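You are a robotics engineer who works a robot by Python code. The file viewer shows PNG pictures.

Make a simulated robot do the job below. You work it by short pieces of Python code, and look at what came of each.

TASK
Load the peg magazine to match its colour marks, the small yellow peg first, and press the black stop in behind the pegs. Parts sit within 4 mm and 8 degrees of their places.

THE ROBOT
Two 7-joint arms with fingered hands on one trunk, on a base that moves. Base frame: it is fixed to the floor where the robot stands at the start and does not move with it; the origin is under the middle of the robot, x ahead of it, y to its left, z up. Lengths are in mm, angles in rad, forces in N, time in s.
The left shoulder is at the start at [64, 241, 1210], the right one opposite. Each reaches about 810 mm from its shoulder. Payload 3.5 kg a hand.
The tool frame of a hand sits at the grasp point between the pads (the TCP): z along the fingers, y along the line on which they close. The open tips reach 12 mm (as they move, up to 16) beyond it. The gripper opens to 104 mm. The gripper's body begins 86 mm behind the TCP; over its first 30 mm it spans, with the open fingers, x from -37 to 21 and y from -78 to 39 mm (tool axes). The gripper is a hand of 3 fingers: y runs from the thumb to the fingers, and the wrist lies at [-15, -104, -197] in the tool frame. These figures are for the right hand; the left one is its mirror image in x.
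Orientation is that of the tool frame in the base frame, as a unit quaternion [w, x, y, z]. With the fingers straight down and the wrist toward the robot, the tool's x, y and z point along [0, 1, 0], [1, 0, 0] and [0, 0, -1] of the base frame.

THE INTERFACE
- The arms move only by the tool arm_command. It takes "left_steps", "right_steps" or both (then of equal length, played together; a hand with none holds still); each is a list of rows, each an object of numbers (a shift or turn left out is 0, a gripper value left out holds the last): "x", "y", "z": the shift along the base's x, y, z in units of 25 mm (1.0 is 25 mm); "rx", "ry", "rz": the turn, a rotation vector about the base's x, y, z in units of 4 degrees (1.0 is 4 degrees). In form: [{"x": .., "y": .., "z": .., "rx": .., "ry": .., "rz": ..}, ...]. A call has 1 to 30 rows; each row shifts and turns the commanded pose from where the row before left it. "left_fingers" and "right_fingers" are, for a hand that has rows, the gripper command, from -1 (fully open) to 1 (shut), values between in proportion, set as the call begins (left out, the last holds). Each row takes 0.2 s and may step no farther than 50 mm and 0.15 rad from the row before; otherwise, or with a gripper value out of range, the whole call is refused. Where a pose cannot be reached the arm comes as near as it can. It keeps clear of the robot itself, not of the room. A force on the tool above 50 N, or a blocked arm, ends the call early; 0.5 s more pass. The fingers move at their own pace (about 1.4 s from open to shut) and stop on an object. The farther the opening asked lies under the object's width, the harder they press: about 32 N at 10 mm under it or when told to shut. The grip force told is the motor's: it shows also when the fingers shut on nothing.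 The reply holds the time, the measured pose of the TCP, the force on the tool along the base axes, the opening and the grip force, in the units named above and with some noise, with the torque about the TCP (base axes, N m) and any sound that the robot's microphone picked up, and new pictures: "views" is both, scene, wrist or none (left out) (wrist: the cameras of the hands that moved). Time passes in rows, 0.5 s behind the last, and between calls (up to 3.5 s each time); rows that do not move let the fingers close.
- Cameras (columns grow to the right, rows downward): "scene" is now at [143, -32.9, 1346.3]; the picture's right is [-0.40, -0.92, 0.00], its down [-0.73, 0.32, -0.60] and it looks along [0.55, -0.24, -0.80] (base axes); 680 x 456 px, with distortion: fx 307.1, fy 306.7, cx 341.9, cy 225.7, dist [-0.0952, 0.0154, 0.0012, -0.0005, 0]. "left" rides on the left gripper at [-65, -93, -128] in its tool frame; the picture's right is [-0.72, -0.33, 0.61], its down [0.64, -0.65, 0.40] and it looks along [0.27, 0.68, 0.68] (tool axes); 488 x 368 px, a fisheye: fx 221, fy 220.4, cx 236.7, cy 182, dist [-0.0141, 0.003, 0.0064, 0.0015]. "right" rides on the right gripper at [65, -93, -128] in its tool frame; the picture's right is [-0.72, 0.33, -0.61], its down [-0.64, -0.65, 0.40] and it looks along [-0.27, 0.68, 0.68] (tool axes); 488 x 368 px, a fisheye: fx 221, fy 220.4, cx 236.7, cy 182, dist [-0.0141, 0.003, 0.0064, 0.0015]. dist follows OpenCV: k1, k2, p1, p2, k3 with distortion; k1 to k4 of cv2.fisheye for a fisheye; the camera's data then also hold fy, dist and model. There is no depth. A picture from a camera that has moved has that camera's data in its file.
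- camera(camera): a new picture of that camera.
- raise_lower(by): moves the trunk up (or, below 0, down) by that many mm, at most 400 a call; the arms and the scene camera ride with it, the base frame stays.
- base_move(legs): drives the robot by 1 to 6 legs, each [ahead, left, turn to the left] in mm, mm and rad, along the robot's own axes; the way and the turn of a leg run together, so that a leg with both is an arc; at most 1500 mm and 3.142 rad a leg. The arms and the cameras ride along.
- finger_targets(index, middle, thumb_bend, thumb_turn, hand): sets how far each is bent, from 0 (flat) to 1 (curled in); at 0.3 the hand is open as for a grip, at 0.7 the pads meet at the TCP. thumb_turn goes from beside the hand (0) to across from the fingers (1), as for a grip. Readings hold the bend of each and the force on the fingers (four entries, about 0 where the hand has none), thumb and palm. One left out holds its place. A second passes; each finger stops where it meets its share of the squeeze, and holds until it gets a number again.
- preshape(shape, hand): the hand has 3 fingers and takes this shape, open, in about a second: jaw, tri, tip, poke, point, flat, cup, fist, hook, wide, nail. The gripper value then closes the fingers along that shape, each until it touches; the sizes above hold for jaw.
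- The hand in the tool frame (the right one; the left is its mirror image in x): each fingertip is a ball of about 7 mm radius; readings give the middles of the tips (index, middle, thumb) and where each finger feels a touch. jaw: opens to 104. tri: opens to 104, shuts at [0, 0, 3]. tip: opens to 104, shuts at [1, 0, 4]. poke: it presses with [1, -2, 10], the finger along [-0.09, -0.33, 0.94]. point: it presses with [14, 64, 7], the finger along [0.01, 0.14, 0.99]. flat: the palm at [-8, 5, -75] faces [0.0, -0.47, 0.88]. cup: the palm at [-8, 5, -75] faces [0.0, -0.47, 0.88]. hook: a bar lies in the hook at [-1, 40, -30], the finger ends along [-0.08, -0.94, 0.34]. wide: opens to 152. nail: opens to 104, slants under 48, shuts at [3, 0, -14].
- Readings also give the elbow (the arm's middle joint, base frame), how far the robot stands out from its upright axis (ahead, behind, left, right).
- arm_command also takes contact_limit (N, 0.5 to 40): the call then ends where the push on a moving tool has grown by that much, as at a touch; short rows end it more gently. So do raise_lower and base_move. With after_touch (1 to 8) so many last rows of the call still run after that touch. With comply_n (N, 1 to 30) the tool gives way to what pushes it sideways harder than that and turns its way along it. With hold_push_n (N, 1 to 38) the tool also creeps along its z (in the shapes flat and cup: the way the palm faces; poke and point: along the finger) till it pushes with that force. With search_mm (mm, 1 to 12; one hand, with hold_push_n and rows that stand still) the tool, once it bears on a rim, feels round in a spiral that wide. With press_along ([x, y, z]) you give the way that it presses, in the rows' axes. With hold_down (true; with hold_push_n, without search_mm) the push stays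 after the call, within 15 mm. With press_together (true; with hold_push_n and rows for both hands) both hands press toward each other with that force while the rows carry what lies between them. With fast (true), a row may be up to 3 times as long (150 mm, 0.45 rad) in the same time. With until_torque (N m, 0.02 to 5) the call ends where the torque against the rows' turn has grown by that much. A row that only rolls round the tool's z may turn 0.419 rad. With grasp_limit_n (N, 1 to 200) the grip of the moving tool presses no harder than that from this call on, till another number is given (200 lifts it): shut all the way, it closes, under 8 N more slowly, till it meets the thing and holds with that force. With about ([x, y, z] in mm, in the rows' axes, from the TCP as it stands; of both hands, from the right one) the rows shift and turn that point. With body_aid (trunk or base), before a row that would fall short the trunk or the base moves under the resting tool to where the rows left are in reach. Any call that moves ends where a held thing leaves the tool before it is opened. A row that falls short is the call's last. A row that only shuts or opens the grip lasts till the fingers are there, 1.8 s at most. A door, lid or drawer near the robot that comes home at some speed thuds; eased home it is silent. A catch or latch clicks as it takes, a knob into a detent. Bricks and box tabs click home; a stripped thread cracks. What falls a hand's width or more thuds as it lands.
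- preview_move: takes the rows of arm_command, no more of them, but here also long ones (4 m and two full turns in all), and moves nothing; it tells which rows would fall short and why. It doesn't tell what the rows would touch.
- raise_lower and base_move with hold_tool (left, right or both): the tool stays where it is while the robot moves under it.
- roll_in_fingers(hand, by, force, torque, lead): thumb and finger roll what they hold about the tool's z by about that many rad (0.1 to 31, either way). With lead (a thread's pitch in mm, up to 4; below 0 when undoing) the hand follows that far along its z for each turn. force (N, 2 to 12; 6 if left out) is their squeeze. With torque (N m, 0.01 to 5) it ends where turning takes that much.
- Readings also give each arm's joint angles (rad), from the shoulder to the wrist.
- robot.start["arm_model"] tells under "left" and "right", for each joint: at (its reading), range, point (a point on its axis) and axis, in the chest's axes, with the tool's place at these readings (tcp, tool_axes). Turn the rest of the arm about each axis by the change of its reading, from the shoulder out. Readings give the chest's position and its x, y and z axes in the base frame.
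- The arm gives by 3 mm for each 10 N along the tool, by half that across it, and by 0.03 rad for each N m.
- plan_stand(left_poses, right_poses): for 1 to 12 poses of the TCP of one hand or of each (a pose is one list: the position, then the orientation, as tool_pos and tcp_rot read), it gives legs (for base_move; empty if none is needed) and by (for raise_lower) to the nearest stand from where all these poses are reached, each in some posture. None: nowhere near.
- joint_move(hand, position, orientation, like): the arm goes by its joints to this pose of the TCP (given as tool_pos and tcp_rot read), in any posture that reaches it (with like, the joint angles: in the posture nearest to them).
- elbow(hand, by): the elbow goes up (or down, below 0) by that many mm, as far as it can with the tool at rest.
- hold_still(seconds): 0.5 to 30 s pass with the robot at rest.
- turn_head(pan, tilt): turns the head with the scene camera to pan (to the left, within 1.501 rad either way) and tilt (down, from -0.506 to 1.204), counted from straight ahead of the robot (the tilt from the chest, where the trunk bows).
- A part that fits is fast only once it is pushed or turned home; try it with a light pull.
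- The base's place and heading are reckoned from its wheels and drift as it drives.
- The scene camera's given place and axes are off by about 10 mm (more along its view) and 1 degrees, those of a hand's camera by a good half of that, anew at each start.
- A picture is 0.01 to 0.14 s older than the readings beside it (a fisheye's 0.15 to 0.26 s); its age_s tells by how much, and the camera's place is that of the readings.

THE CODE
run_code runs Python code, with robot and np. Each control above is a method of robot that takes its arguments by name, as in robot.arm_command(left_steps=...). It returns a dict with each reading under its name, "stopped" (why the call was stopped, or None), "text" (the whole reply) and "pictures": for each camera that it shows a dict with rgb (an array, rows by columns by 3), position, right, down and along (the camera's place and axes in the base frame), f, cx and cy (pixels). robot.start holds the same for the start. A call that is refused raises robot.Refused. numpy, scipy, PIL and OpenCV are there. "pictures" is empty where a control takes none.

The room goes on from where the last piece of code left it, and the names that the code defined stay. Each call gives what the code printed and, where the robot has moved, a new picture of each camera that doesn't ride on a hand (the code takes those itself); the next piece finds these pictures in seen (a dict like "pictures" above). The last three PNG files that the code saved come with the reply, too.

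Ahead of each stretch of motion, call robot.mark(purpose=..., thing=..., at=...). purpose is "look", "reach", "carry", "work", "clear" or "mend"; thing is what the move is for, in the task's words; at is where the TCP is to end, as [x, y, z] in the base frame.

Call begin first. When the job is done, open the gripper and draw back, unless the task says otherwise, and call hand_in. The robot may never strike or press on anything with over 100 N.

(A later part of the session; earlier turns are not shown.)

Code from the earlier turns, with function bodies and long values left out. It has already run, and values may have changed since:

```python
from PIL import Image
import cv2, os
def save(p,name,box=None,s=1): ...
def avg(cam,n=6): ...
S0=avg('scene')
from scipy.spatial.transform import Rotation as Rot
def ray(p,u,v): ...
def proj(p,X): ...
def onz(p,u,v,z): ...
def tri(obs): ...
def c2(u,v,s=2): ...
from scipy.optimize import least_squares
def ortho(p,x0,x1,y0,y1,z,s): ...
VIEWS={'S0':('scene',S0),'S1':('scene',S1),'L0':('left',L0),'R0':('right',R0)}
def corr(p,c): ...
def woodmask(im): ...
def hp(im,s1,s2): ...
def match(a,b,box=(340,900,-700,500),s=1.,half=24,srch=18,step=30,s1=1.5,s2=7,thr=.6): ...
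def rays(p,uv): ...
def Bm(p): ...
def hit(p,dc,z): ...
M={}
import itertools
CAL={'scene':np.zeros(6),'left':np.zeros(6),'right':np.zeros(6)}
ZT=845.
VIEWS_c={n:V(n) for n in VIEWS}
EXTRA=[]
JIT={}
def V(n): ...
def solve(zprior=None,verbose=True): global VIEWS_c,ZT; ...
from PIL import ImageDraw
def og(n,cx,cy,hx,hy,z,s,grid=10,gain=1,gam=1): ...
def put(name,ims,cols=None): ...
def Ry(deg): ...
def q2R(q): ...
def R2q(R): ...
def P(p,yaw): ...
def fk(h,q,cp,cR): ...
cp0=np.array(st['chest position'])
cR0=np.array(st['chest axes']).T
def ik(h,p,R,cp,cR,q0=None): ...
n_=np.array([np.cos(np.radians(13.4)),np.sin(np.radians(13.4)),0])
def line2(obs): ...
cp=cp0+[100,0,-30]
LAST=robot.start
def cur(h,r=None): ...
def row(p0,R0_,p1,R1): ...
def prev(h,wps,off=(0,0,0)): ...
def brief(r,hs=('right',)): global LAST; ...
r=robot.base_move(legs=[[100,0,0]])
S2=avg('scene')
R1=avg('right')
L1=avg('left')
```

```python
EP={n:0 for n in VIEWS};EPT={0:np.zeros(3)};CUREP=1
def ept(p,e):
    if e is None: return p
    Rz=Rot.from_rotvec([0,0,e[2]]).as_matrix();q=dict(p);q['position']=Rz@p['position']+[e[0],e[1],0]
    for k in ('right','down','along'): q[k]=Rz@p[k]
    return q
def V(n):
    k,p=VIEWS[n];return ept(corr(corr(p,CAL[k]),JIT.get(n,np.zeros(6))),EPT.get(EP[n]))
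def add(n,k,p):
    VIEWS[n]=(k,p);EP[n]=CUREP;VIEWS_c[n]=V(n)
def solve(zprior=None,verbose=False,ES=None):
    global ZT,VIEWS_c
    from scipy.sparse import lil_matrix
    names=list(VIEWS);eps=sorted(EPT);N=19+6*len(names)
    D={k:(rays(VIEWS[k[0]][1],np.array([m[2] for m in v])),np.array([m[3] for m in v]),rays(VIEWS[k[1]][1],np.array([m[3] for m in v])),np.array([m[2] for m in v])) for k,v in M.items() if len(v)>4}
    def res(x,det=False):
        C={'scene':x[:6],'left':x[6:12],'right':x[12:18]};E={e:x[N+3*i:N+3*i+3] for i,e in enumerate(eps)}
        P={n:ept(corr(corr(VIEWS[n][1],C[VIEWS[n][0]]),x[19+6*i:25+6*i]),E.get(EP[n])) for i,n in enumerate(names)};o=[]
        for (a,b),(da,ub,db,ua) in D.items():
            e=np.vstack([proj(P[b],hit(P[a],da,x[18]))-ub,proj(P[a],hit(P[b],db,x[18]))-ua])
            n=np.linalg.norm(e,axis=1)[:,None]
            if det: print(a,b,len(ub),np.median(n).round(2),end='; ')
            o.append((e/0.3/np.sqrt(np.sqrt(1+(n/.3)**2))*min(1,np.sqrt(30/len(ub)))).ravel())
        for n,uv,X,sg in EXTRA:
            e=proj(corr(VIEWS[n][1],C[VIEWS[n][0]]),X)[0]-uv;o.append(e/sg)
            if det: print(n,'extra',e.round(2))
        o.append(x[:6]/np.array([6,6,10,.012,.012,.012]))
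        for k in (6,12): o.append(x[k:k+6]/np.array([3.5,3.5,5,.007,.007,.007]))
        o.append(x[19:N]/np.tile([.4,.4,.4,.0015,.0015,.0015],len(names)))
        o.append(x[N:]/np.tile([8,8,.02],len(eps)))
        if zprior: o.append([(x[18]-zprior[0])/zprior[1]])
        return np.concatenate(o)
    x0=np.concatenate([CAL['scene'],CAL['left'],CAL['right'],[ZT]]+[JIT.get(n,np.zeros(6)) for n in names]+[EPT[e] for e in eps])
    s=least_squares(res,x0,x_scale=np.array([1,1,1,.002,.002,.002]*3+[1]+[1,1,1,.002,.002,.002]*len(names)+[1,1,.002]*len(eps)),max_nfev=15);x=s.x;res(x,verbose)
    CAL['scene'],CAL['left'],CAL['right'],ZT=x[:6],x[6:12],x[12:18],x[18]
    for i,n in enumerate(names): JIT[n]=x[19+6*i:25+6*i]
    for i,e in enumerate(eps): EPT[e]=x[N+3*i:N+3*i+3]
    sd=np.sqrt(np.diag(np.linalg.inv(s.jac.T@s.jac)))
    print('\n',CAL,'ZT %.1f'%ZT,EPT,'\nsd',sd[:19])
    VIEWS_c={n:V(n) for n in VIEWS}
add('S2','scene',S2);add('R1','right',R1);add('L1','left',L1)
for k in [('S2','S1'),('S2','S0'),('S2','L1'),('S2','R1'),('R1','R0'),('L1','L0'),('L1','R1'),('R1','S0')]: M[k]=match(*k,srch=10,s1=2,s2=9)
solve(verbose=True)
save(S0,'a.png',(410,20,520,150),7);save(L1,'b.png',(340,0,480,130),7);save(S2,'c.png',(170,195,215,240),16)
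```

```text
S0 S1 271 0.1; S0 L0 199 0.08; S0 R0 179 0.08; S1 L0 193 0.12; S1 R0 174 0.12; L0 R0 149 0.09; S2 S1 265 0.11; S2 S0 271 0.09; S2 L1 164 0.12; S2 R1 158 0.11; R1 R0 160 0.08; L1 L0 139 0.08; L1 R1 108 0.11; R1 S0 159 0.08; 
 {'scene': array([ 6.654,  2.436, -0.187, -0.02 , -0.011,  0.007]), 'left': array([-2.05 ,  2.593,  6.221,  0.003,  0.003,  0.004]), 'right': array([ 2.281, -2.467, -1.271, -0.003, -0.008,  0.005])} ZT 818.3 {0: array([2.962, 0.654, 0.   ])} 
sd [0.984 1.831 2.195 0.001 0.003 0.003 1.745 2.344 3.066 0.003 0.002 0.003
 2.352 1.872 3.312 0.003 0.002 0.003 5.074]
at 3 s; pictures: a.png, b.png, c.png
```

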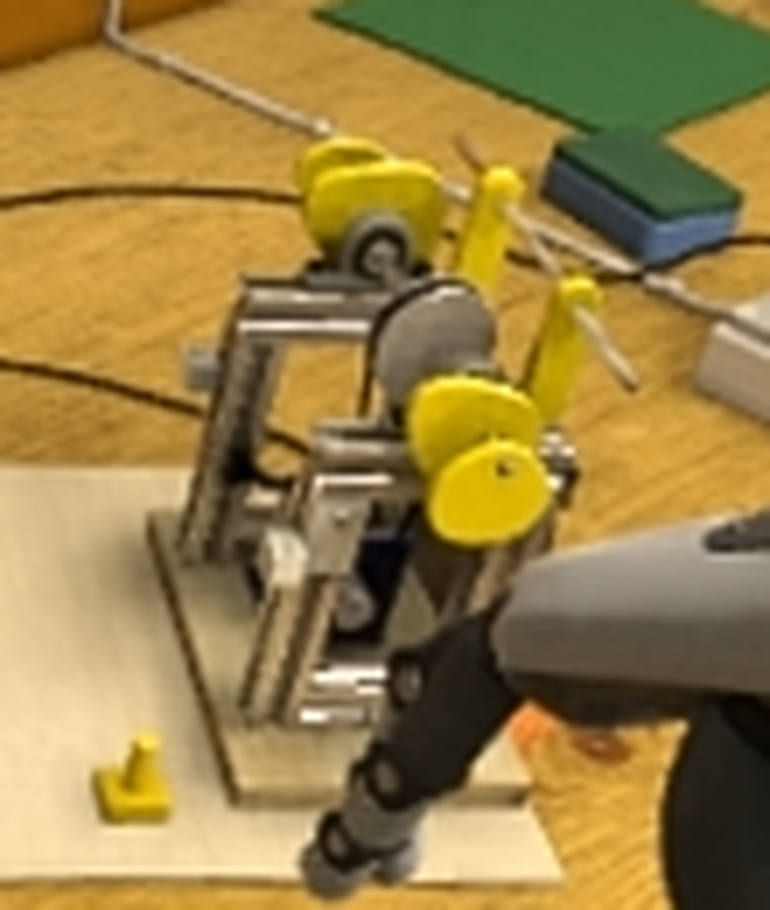

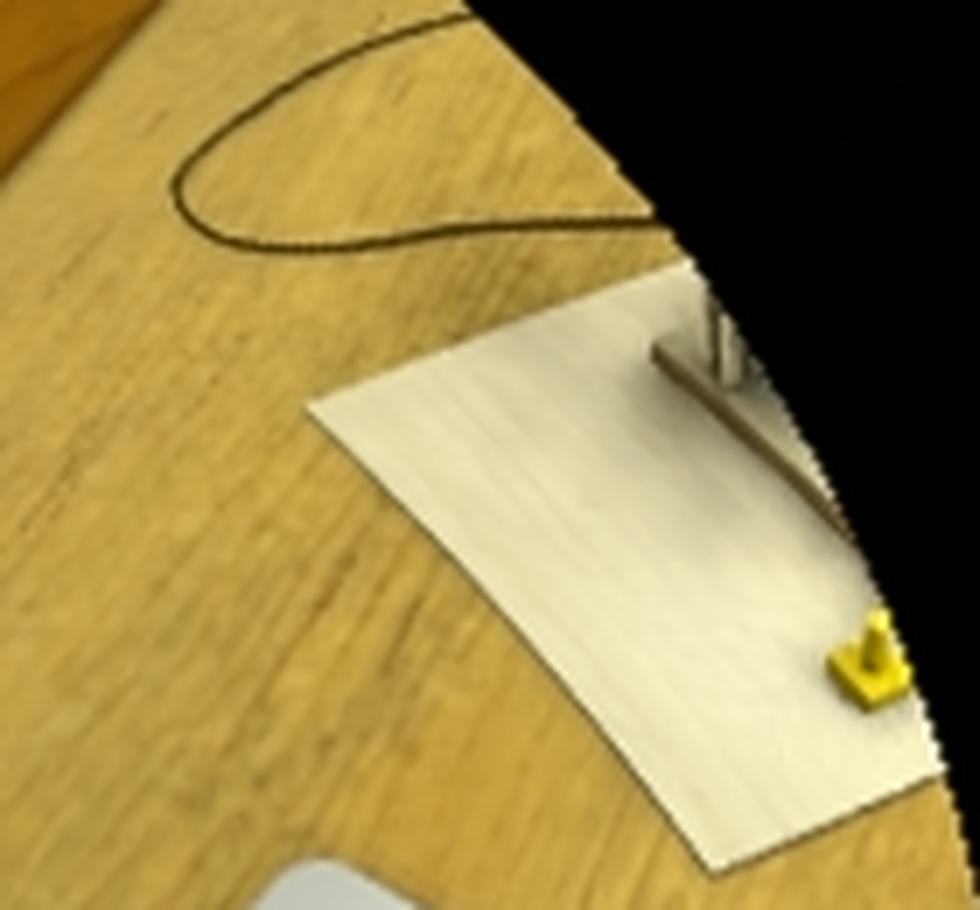

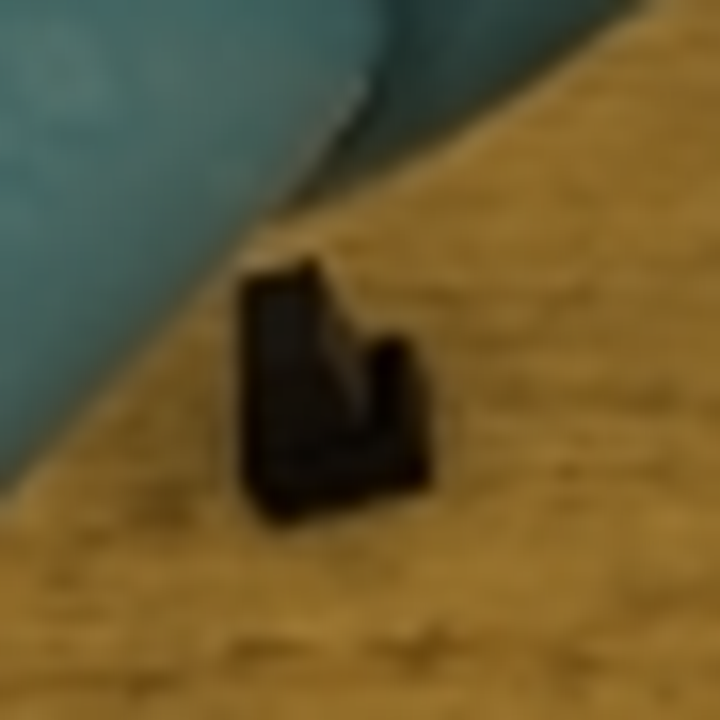

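```python
from scipy.spatial.transform import Slerp
def RR(y): return Ry(y) if np.isscalar(y) else np.array(y)
def dense(h,wps,blend=25,start=None):
    p,R=start or cur(h);Ps=[p];Rs=[R]
    for q,y in wps: Ps.append(np.array(q,float));Rs.append(RR(y))
    Ps=np.array(Ps);Rs=Rot.from_matrix(np.array(Rs))
    L=[max(np.linalg.norm(Ps[i+1]-Ps[i]),(Rs[i+1]*Rs[i].inv()).magnitude()*330,1e-3) for i in range(len(Ps)-1)]
    s=np.concatenate([[0],np.cumsum(L)]);sl=Slerp(s,Rs)
    def at(t):
        b=min(blend,t,s[-1]-t);tt=np.clip(t+np.linspace(-b,b,15),0,s[-1])
        return np.array([np.interp(tt,s,Ps[:,k]).mean() for k in range(3)]),sl(tt).mean().as_matrix()
    return at,s[-1]
def prof(n):
    v=np.minimum(1,np.minimum((np.arange(n)+.7)/2.2,(n-np.arange(n)-.5)/2.5));return np.concatenate([[0],np.cumsum(v)/v.sum()])
def nrows(L,step):
    n=1
    while np.diff(prof(n)).max()*L>step: n+=1
    return n
def mkrows(at,L,n):
    ps=[at(min(t*L,L)) for t in prof(n)];return [row(*ps[i],*ps[i+1]) for i in range(n)]
def gv(w): return float(np.clip(1-w/52,-1,1))
def go(right=None,left=None,step=42,blend=25,rw=None,lw=None,pre=True,**kw):
    D={h:dense(h,w,blend) for h,w in (('right',right),('left',left)) if w}
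    n=max(nrows(L,step) for _,L in D.values());a={h+'_steps':mkrows(at,L,n) for h,(at,L) in D.items()}
    if pre:
        t=robot.preview_move(**a)['text']
        if 'fall short' in t: print(t);raise RuntimeError('short')
    if rw is not None: a['right_fingers']=gv(rw)
    if lw is not None: a['left_fingers']=gv(lw)
    r=robot.arm_command(**a,**kw);print('rows',n);brief(r,tuple(D));return r
POSE={}
def shot(n,k,N=6):
    global LAST
    rs=[robot.camera(camera=k) for _ in range(N)];ps=[r['pictures'][k] for r in rs]
    p=dict(ps[-1]);p['rgb']=np.mean([np.asarray(q['rgb']).astype(float) for q in ps],0)
    add(n,k,p);POSE[n]=LAST;return p
robot.mark(purpose='reach',thing='small yellow peg',at=[630,-485,925])
go(right=[([630,-485,925],-24)],left=[([590,200,1090],15),([620,470,950],33)],blend=90,rw=36,lw=44)
shot('R2','right');shot('L2','left');shot('S3','scene')
save(VIEWS['R2'][1],'r.png',s=2);save(VIEWS['L2'][1],'l.png',s=2)
```

```text
rows 15
t 6.2 stopped: None
right [ 630.9 -486.3  925. ] yaw -23.83 z [-0.008  0.002 -1.   ] F [1.0, 0.2, -0.4] T [0.0, -0.03, 0.0] w 34.6 gf 0.0 
  tips [[5.8, 24.5, 3.8], [-10.7, 25.7, 3.7], [-0.8, -26.0, 2.6]] ff [0.0, 0.0, 0.0, 0.1, 0.0, 0.1] q [0.565, 1.066, -0.335, 1.667, 0.73, -1.255, 0.689] elbow [256.3, -499.9, 1082.3]
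left [619.5 469.9 949.2] yaw 33.13 z [ 0.002 -0.005 -1.   ] F [0.0, 0.4, -0.3] T [-0.03, -0.06, -0.02] w 43.5 gf 0.2 
  tips [[-6.1, 29.2, 4.0], [11.2, 29.8, 3.7], [0.4, -29.5, 3.6]] ff [0.1, 0.0, 0.0, 0.1, 0.1, 0.0] q [1.354, 1.321, -1.379, 1.791, 0.86, -1.168, 1.208] elbow [262.7, 523.2, 1180.8]
  > left joints allow a turn about the tool's z of: [2.094, -2.269]
  > right joints allow a turn about the tool's z of: [1.222, -1.745]
at 6 s; pictures: scene, r.png, l.png
```

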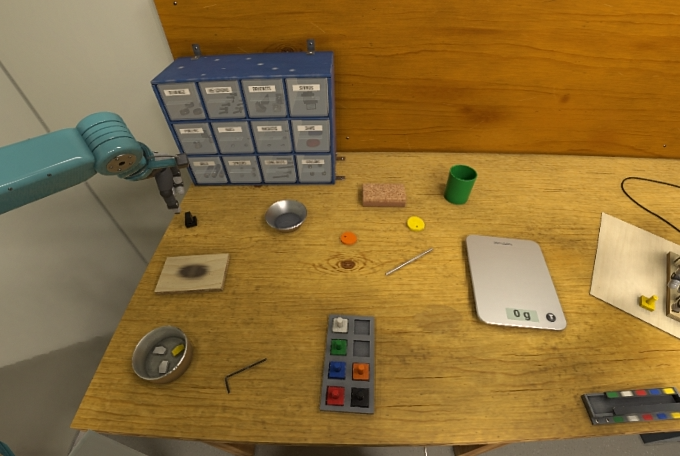

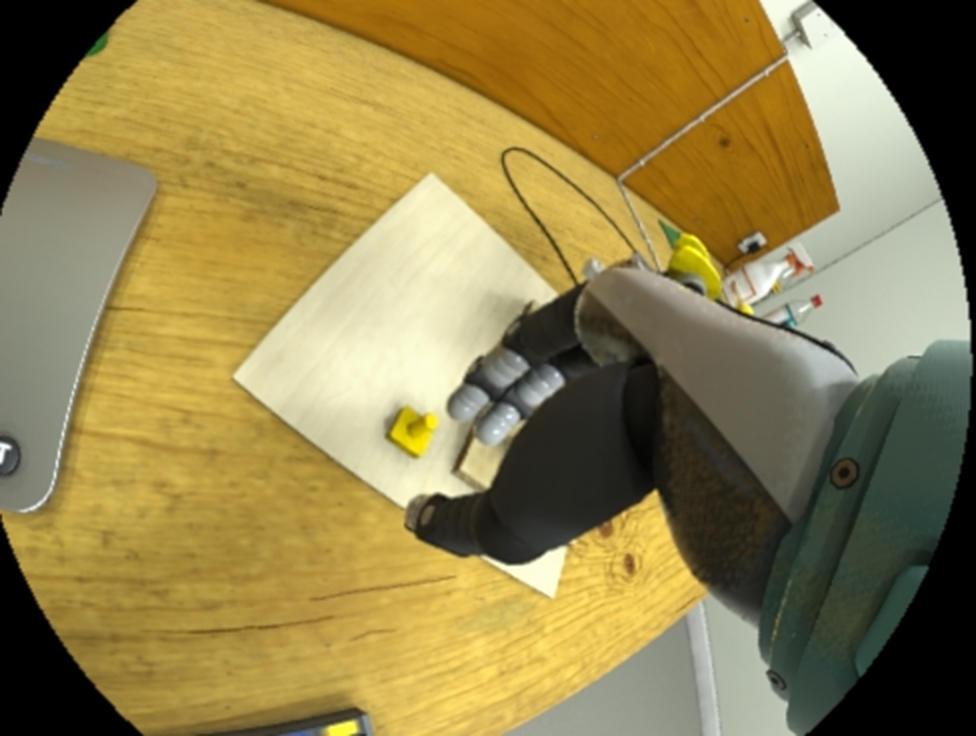

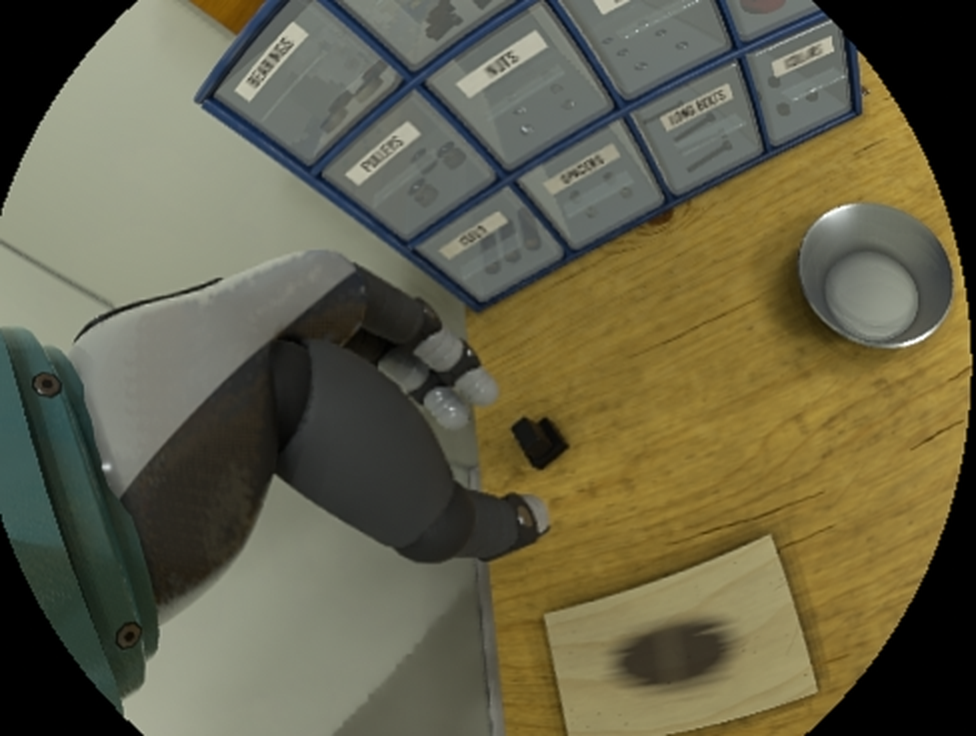

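```python
for k in [('R2','R1'),('R2','S0'),('R2','S2'),('R2','L1')]: M[k]=match(*k,box=(430,950,-750,-150),srch=8,s1=2,s2=9,half=20,step=20)
for k in [('L2','S3'),('L2','S0'),('L2','L1')]: M[k]=match(*k,box=(400,850,150,540),srch=8,s1=2,s2=9,half=18,step=18)
M['S3','S2']=match('S3','S2',srch=4,s1=2,s2=9,step=50)
solve(verbose=True)
# ---- small ray-cast model fitter
def cast(o,d,prims):
    n=len(d);tb=np.full(n,np.inf);lab=np.full(n,-1);nx=np.zeros((n,2));L=0
    for pr in prims:
        kind,c,R,h=pr[:4];oo=(o-c)@R;dd=d@R;dd=np.where(abs(dd)<1e-9,1e-9,dd)
        if kind=='box':
            t1=(-h-oo)/dd;t2=(h-oo)/dd;tn=np.minimum(t1,t2);ax=tn.argmax(1);t=tn.max(1);ok=(t<np.maximum(t1,t2).min(1))&(t<tb)&(t>0)
            tb[ok]=t[ok];lab[ok]=L+ax[ok];nx[ok]=0;L+=3
        else:
            a=dd[:,0]**2+dd[:,1]**2;b=oo[0]*dd[:,0]+oo[1]*dd[:,1];cc=oo[0]**2+oo[1]**2-h[0]**2;D=b*b-a*cc;s=np.sqrt(np.maximum(D,0))
            ta=(-b-s)/a;tz1=(-h[1]-oo[2])/dd[:,2];tz2=(h[1]-oo[2])/dd[:,2];tzn=np.minimum(tz1,tz2);t=np.maximum(ta,tzn)
            ok=(D>0)&(t<np.minimum((-b+s)/a,np.maximum(tz1,tz2)))&(t<tb);tb[ok]=t[ok];side=ta>tzn
            lab[ok]=L+side[ok];nx[ok]=((oo[:2]+t[:,None]*dd[:,:2])/h[0]*side[:,None])[ok];L+=2
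    return lab,nx,L
class Fit:
    def __init__(s,n,pts,pad=4,ss=4,mask=None,sig=.65):
        s.p=V(n) if isinstance(n,str) else n;uv=proj(s.p,pts);H,W=s.p['rgb'].shape[:2]
        s.u0,s.v0=np.maximum(np.floor(uv.min(0))-pad,0).astype(int);s.u1,s.v1=np.minimum(np.ceil(uv.max(0))+pad,[W,H]).astype(int)
        s.img=s.p['rgb'][s.v0:s.v1,s.u0:s.u1];s.h,s.w=s.img.shape[:2];s.ss=ss;s.sig=sig
        U,Vv=np.meshgrid(s.u0-.5+(np.arange(s.w*ss)+.5)/ss,s.v0-.5+(np.arange(s.h*ss)+.5)/ss)
        g=np.random.default_rng(0);J=(g.random((U.size,2))-.5)/ss
        s.d=rays(s.p,np.stack([U.ravel(),Vv.ravel()],1)+J)@Bm(s.p).T;s.uu=np.stack([(U.ravel()-U.mean())/s.w,(Vv.ravel()-Vv.mean())/s.h],1)
        hull=cv2.convexHull(((uv-[s.u0,s.v0])*16).astype(np.int32));m=np.zeros((s.h,s.w),np.uint8);cv2.fillConvexPoly(m,hull,1,shift=4)
        s.m=cv2.dilate(m,cv2.getStructuringElement(cv2.MORPH_ELLIPSE,(2*pad-1,2*pad-1)))>0
        if mask is not None: s.m&=mask[s.v0:s.v1,s.u0:s.u1]
    def res(s,prims,keep=False):
        lab,nx,L=cast(s.p['position'],s.d,prims);bg=(lab<0)*1.
        B=[bg,bg*s.uu[:,0],bg*s.uu[:,1]]+[(lab==k)*1. for k in range(L)]+[nx[:,0],nx[:,1]]
        B=np.stack(B,1).astype(np.float32).reshape(s.h,s.ss,s.w,s.ss,-1).mean((1,3));B=cv2.GaussianBlur(B,(5,5),s.sig)
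        A=B[s.m].astype(float);y=s.img[s.m];c=np.linalg.solve(A.T@A+1e-3*np.eye(A.shape[1]),A.T@y)
        if keep: s.syn=B@c;s.lab=lab
        e=y-A@c;return (e/np.sqrt(np.sqrt(1+(e/20)**2))).ravel()
    def show(s,size=420):
        a=np.hstack([s.img,s.syn*(s.m[...,None]*.5+.5)]).clip(0,255).astype(np.uint8);k=size/max(s.h,s.w)
        a=cv2.resize(a,None,fx=k,fy=k,interpolation=cv2.INTER_CUBIC);o=np.zeros((size+2,2*size+2,3),np.uint8);o[:a.shape[0],:a.shape[1]]=a;return o
def gn(fits,model,x0,steps,it=12,prior=None):
    x=np.array(x0,float);steps=np.array(steps,float);free=np.nonzero(steps)[0]
    def F(x):
        pr=model(x);o=[f.res(pr) for f in fits]
        if prior is not None: o.append(prior(x)*20)
        return np.concatenate(o)
    r0=F(x)
    for _ in range(it):
        J=np.stack([(F(x+np.eye(len(x))[k]*steps[k])-F(x-np.eye(len(x))[k]*steps[k]))/2 for k in free],1)
        H=J.T@J;d=-np.linalg.solve(H+1e-4*np.diag(np.diag(H))+1e-6*np.eye(len(free)),J.T@r0);best=None
        for a in (2,1,.4):
            y=x.copy();y[free]+=a*np.clip(d,-6,6)*steps[free];r1=F(y)
            if r1@r1<r0@r0: best=y;r0=r1
        if best is None: break
        x=best
    for f in fits: f.res(model(x),True)
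    return x,np.sqrt((r0**2).mean())
def Rz(d): return Rot.from_euler('z',d,degrees=True).as_matrix()
def pegprims(c,R,w,hb,r,hp_):   # c = centre of the foot's top face
    return [('box',c-R[:,2]*hb/2,R,np.array([w/2,w/2,hb/2])),('cyl',c+R[:,2]*hp_/2,R,np.array([r,hp_/2]))]
def corners(prims):
    o=[]
    for k,c,R,h in prims:
        h=h if k=='box' else np.array([h[0],h[0],h[1]]);o+=[c+R@(h*s) for s in itertools.product((-1,1),repeat=3)]
    return np.array(o)
mod=lambda x:pegprims(x[:3],Rz(x[3]),*x[4:])
x=np.array([675,-517,829,-24,26,8,5,22.])
for _ in range(2):
    fs=[Fit(n,corners(mod(x)),pad=3) for n in ('R2','S2','S0','L1')]
    x,e=gn(fs,mod,x,[.3,.3,.3,1,.3,.3,.2,.3]);print(x,e)
YP=x.copy();put('a.png',[f.show(300) for f in fs],2)
save(VIEWS['R2'][1],'b.png',(185,160,295,290),8)
```

```text
code6:18: RuntimeWarning: Mean of empty slice.
  if ma[i-e:i+e+1,j-e:j+e+1].mean()<.995 or mb[i-e:i+e+1,j-e:j+e+1].mean()<.995: continue
numpy/_core/_methods.py:144: RuntimeWarning: invalid value encountered in divide
  ret = ret.dtype.type(ret / rcount)
S0 S1 271 0.1; S0 L0 199 0.08; S0 R0 179 0.09; S1 L0 193 0.11; S1 R0 174 0.13; L0 R0 149 0.1; S2 S1 265 0.11; S2 S0 271 0.1; S2 L1 164 0.12; S2 R1 158 0.11; R1 R0 160 0.08; L1 L0 139 0.07; L1 R1 108 0.1; R1 S0 159 0.08; R2 R1 122 0.17; R2 S0 139 0.09; R2 S2 117 0.11; R2 L1 91 0.08; L2 S3 89 0.19; L2 S0 91 0.09; L2 L1 86 0.15; S3 S2 111 0.08; 
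 {'scene': array([ 6.093,  2.812, -1.654, -0.019, -0.016,  0.002]), 'left': array([-4.087,  1.913,  7.284,  0.001,  0.   ,  0.   ]), 'right': array([ 3.32 , -2.662,  1.325,  0.001, -0.01 ,  0.001])} ZT 814.1 {0: array([ 1.468, -0.893,  0.002])} 
sd [0.737 1.701 1.914 0.001 0.001 0.001 1.46  1.406 1.937 0.001 0.001 0.001
 1.772 1.084 1.771 0.001 0.001 0.001 2.54 ]
[ 682.736 -516.396  824.535  -21.427   25.09     8.208    5.096   22.433] 12.504278188666852
[ 683.034 -516.288  824.376  -21.365   25.115    8.11     4.938   22.21 ] 14.209768007167922
at 6 s; pictures: a.png, b.png
```

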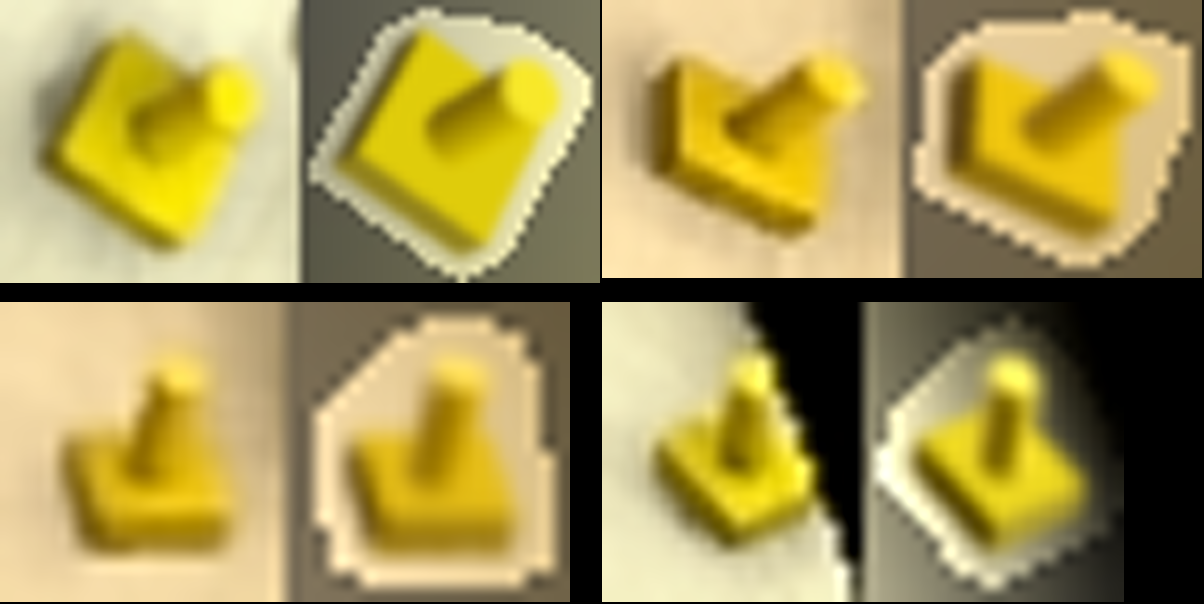

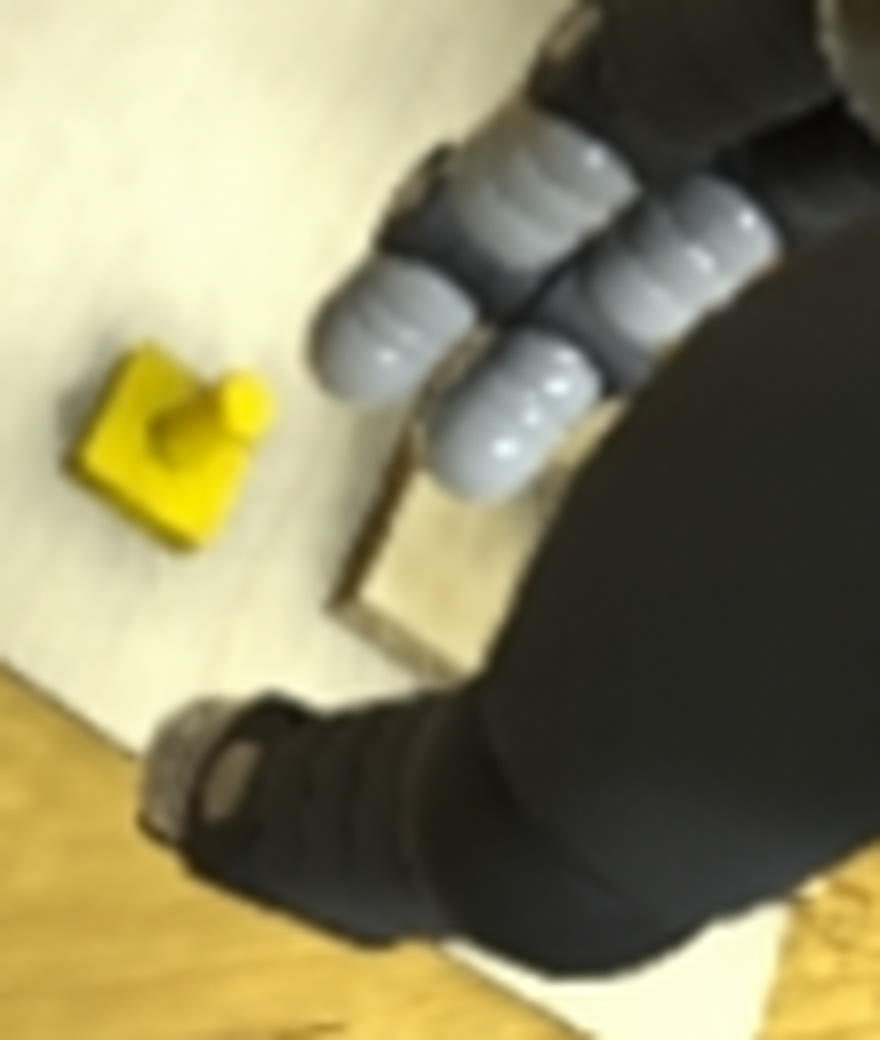

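```python
def overlay(n,box,s,pts=(),balls=(),segs=(),gain=1,gam=1):
    p=V(n) if isinstance(n,str) else n
    a=255*(p['rgb']*gain/255).clip(0,1)**gam
    im=Image.fromarray(a.astype(np.uint8)).crop(box);im=im.resize((im.width*s,im.height*s),Image.BICUBIC);d=ImageDraw.Draw(im)
    T=lambda X:(proj(p,X)+.5-box[:2])*s
    for X in pts:
        u,v=T(X)[0];d.ellipse([u-2,v-2,u+2,v+2],fill=(255,0,0))
    for X,r in balls:
        w=X-p['position'];w/=np.linalg.norm(w);a=np.cross(w,[0,0,1]);a/=np.linalg.norm(a);b=np.cross(w,a)
        t=np.linspace(0,2*np.pi,40);d.line([tuple(q) for q in T(X+r*(np.outer(np.cos(t),a)+np.outer(np.sin(t),b)))],fill=(255,0,0))
    for sg in segs:
        sg=np.array(sg,float);Q=np.vstack([np.linspace(sg[i],sg[i+1],8) for i in range(len(sg)-1)]);d.line([tuple(q) for q in T(Q)],fill=(0,255,255))
    return np.array(im)
def tipsW(h,r):
    p,R=cur(h,r);return [p+R@np.array(t) for t in r[h+'_fingertips']]
POSE['R0']=POSE['L0']=robot.start
ims=[overlay('R2',(190,170,290,280),7,balls=[(t,7) for t in tipsW('right',POSE['R2'])]),overlay('L2',(190,160,290,270),7,balls=[(t,7) for t in tipsW('left',POSE['L2'])])]
put('a.png',ims)
ims=[overlay('R0',(170,160,280,320),5,balls=[(t,7) for t in tipsW('right',POSE['R0'])]),overlay('L0',(190,160,300,320),5,balls=[(t,7) for t in tipsW('left',POSE['L0'])])]
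put('b.png',ims)
ims=[overlay('S0',(445,120,535,210),8,balls=[(t+[*EPT[0][:2],0],7) for t in tipsW('right',POSE['R0'])]),overlay('S1',(390,105,480,195),8,balls=[(t+[*EPT[0][:2],0],7) for t in tipsW('left',POSE['L0'])])]
put('c.png',ims)
```

```text
at 6 s; pictures: a.png, b.png, c.png
```

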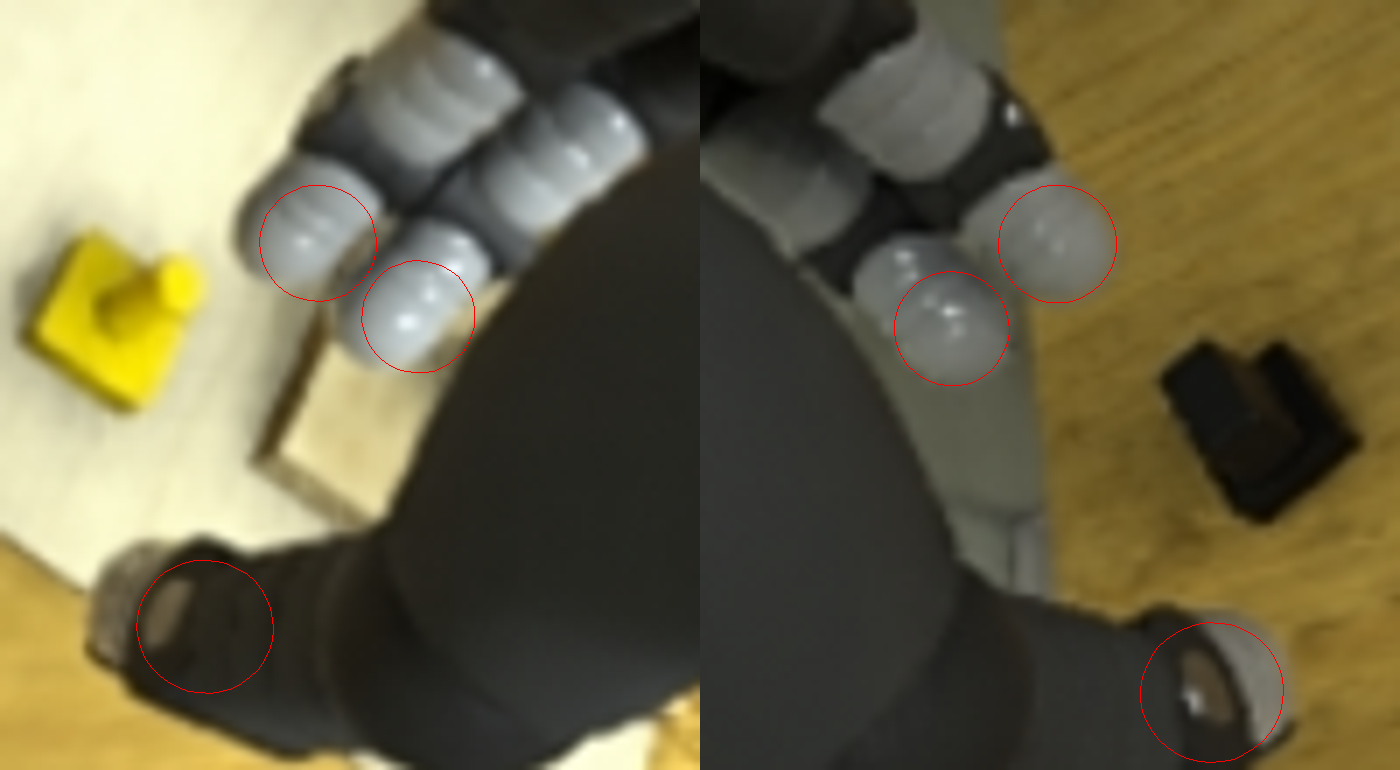

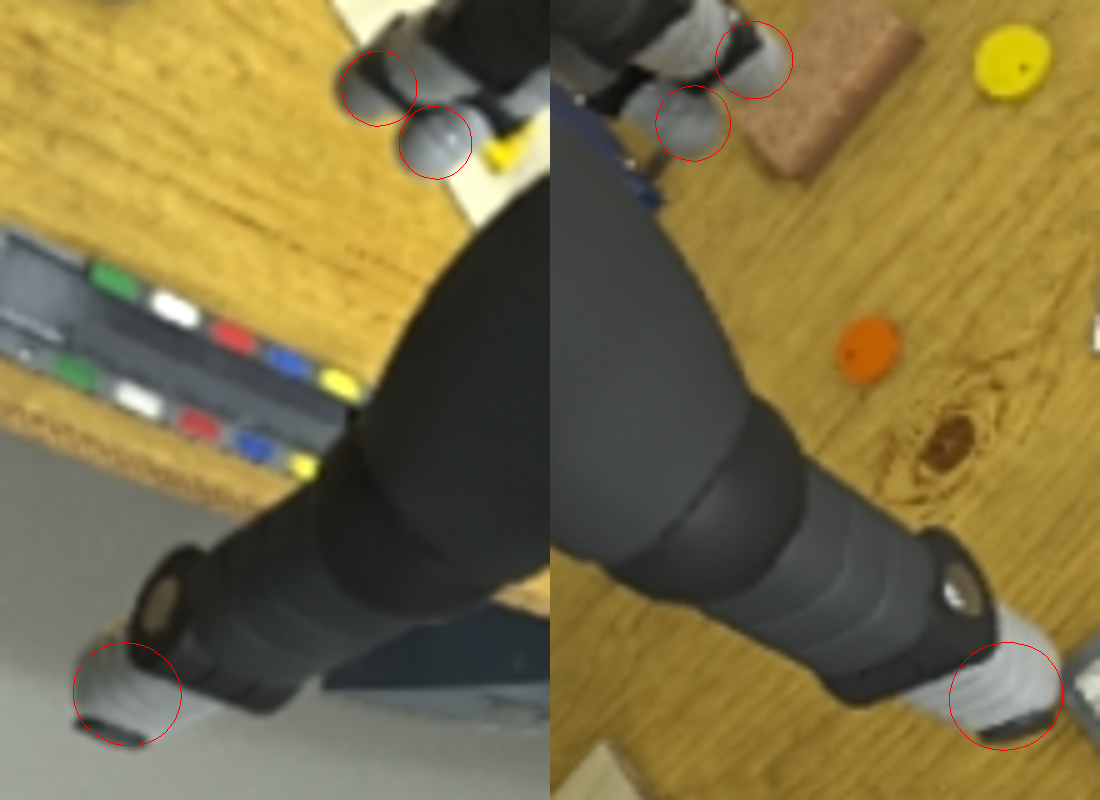

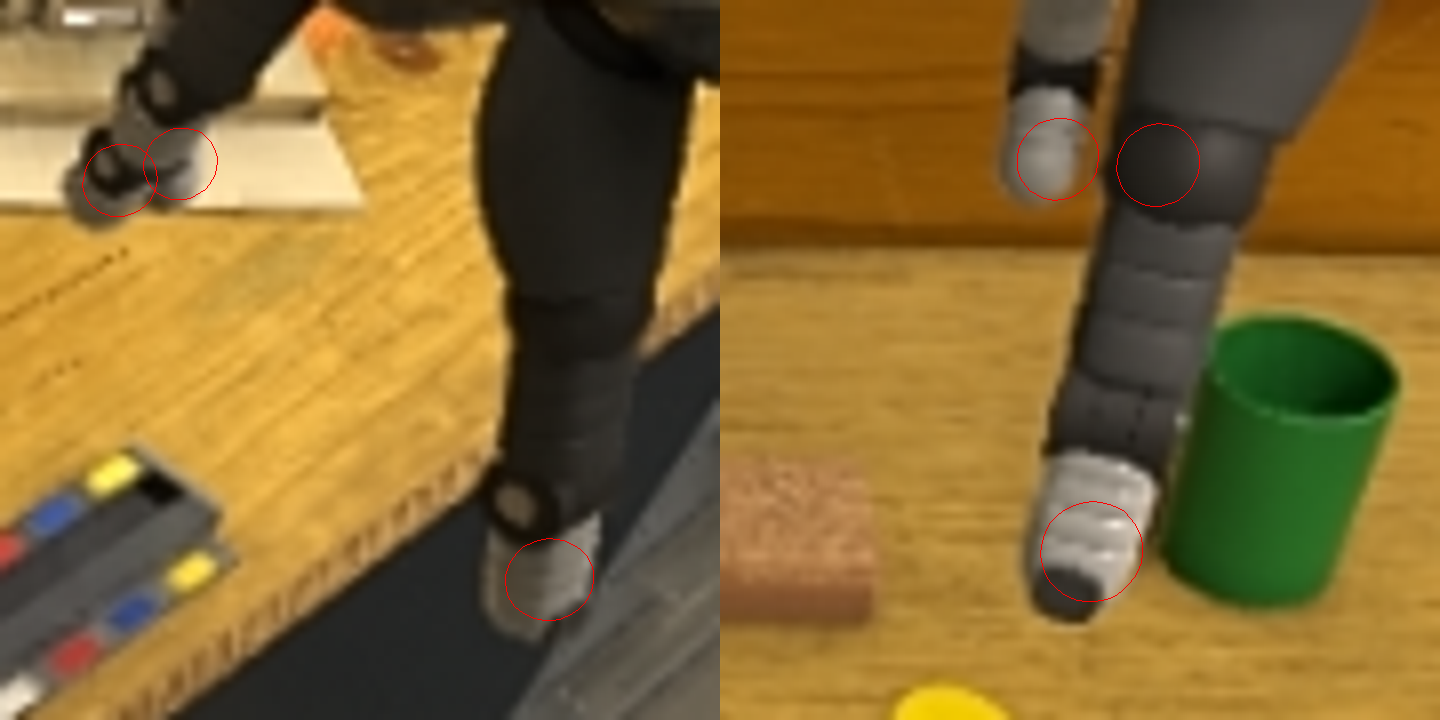

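```python
for n,h in [('R0','right'),('R2','right'),('L0','left'),('L2','left')]:
    p,R=cur(h,POSE[n]);c=VIEWS[n][1];print(n,R.T@(c['position']-p),(R.T@Bm(c)).T.ravel(),JIT[n])
for i in range(3):
    r=robot.camera(camera='right');print([k for k in r if k!='pictures'][:5],r.get('right_tool_pos'),r.get('right_tcp_rot'),r['pictures']['right']['position'],r['pictures']['right']['along'])
print(r['text'])
```

```text
R0 [  63.844  -92.602 -128.279] [-0.719  0.326 -0.614 -0.641 -0.654  0.403 -0.27   0.683  0.679] [ 0.286 -0.186 -0.239 -0.001 -0.     0.001]
R2 [  65.368  -92.9   -129.048] [-0.719  0.326 -0.614 -0.641 -0.651  0.405 -0.268  0.685  0.677] [-0.327 -0.308  0.368 -0.    -0.001 -0.   ]
L0 [ -64.7  -92.3 -129.5] [-0.72  -0.326  0.613  0.64  -0.653  0.404  0.269  0.683  0.679] [ 0.313  0.646  1.168 -0.002 -0.     0.001]
L2 [ -64.466  -93.524 -128.402] [-0.716 -0.328  0.616  0.643 -0.653  0.4    0.27   0.683  0.679] [-0.091 -0.771 -0.512  0.004  0.002  0.002]
['stopped', 'text', 'taken'] None None [ 573.4 -389.2 1054.7] [ 0.513 -0.521 -0.682]
['stopped', 'text', 'taken'] None None [ 573.4 -389.2 1054.7] [ 0.513 -0.521 -0.682]
['stopped', 'text', 'taken'] None None [ 573.4 -389.2 1054.7] [ 0.513 -0.521 -0.682]
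taken
at 6 s; pictures: none, as the robot has not moved
```

```python
robot.mark(purpose='reach',thing='small yellow peg',at=[683,-513,872])
r=robot.turn_head(pan=-0.45,tilt=0.98);LAST=r
shot('S4','scene');save(VIEWS['S4'][1],'s.png',(380,40,600,260),5)
```

```text
at 8 s; pictures: scene, s.png
```

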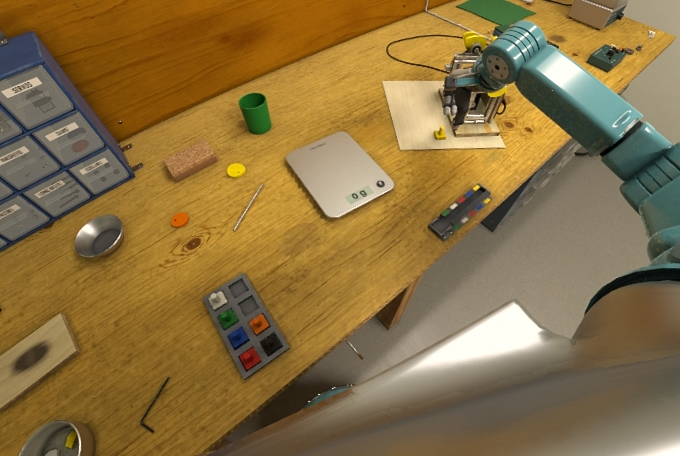

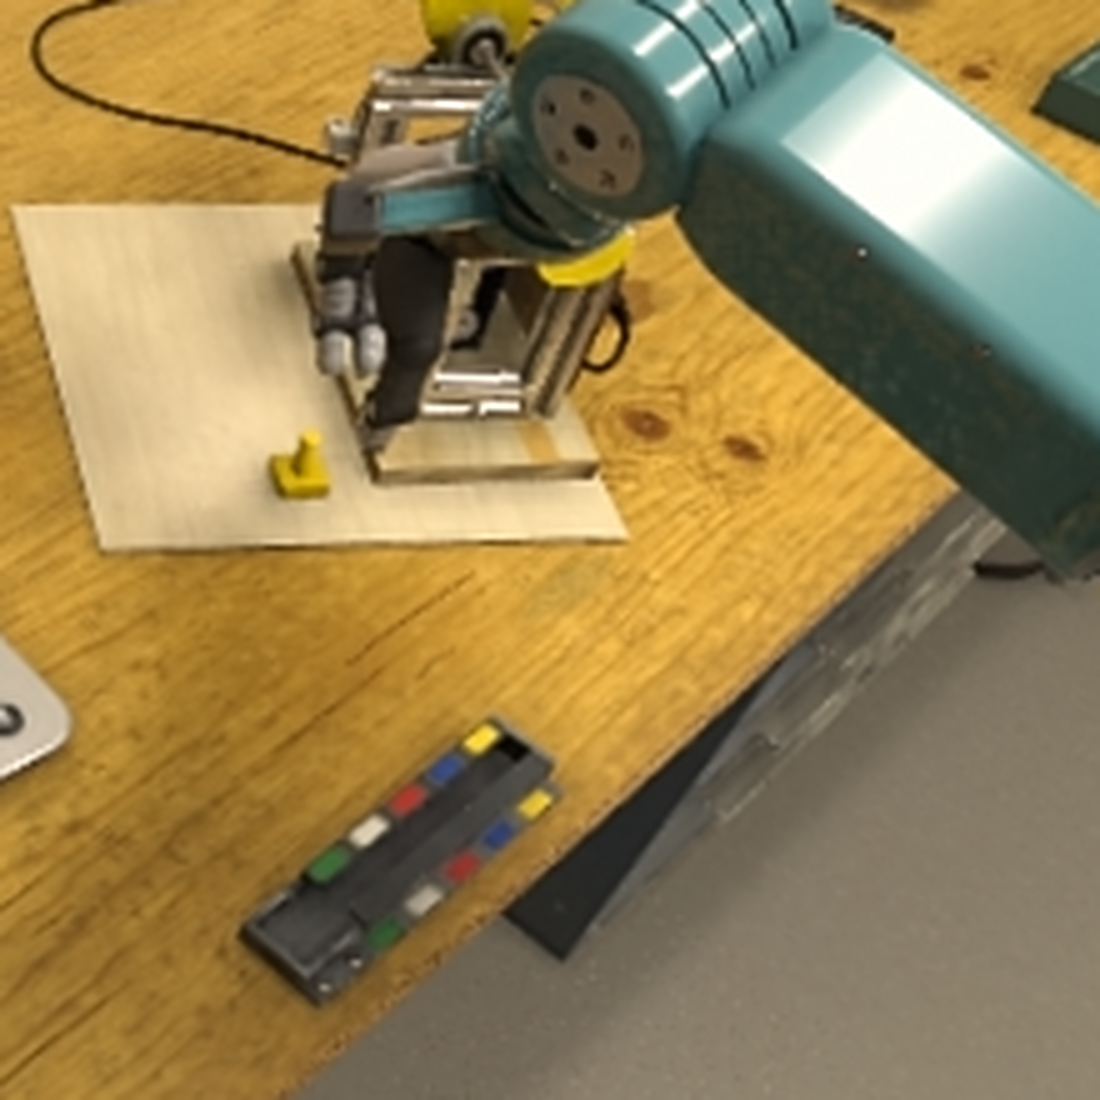

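```python
yaw=-21.5;Rg=Ry(yaw);tg=np.array([682,-516.3,0])+Rg@[2.5,1,0]
go(right=[([tg[0]-6,tg[1]+6,885],yaw),([tg[0],tg[1],870],yaw)],step=22,blend=12)
shot('R3','right');shot('S5','scene')
save(VIEWS['R3'][1],'r.png',s=2);save(VIEWS['S5'][1],'s.png',(380,20,560,200),5)
```

```text
rows 6
t 9.3 stopped: None
right [ 683.2 -513.1  871.3] yaw -21.35 z [-0.001  0.002 -1.   ] F [0.5, 0.5, 0.7] T [-0.02, 0.0, 0.01] w 34.6 gf 0.0 
  tips [[5.8, 24.5, 3.8], [-10.7, 25.7, 3.7], [-0.8, -26.0, 2.6]] ff [0.0, 0.0, 0.1, 0.1, 0.0, 0.1] q [0.733, 0.885, -0.422, 1.246, 0.702, -1.056, 0.429] elbow [301.8, -466.7, 1060.6]
  > right joints allow a turn about the tool's z of: [1.396, -0.873]
at 9 s; pictures: scene, r.png, s.png
```

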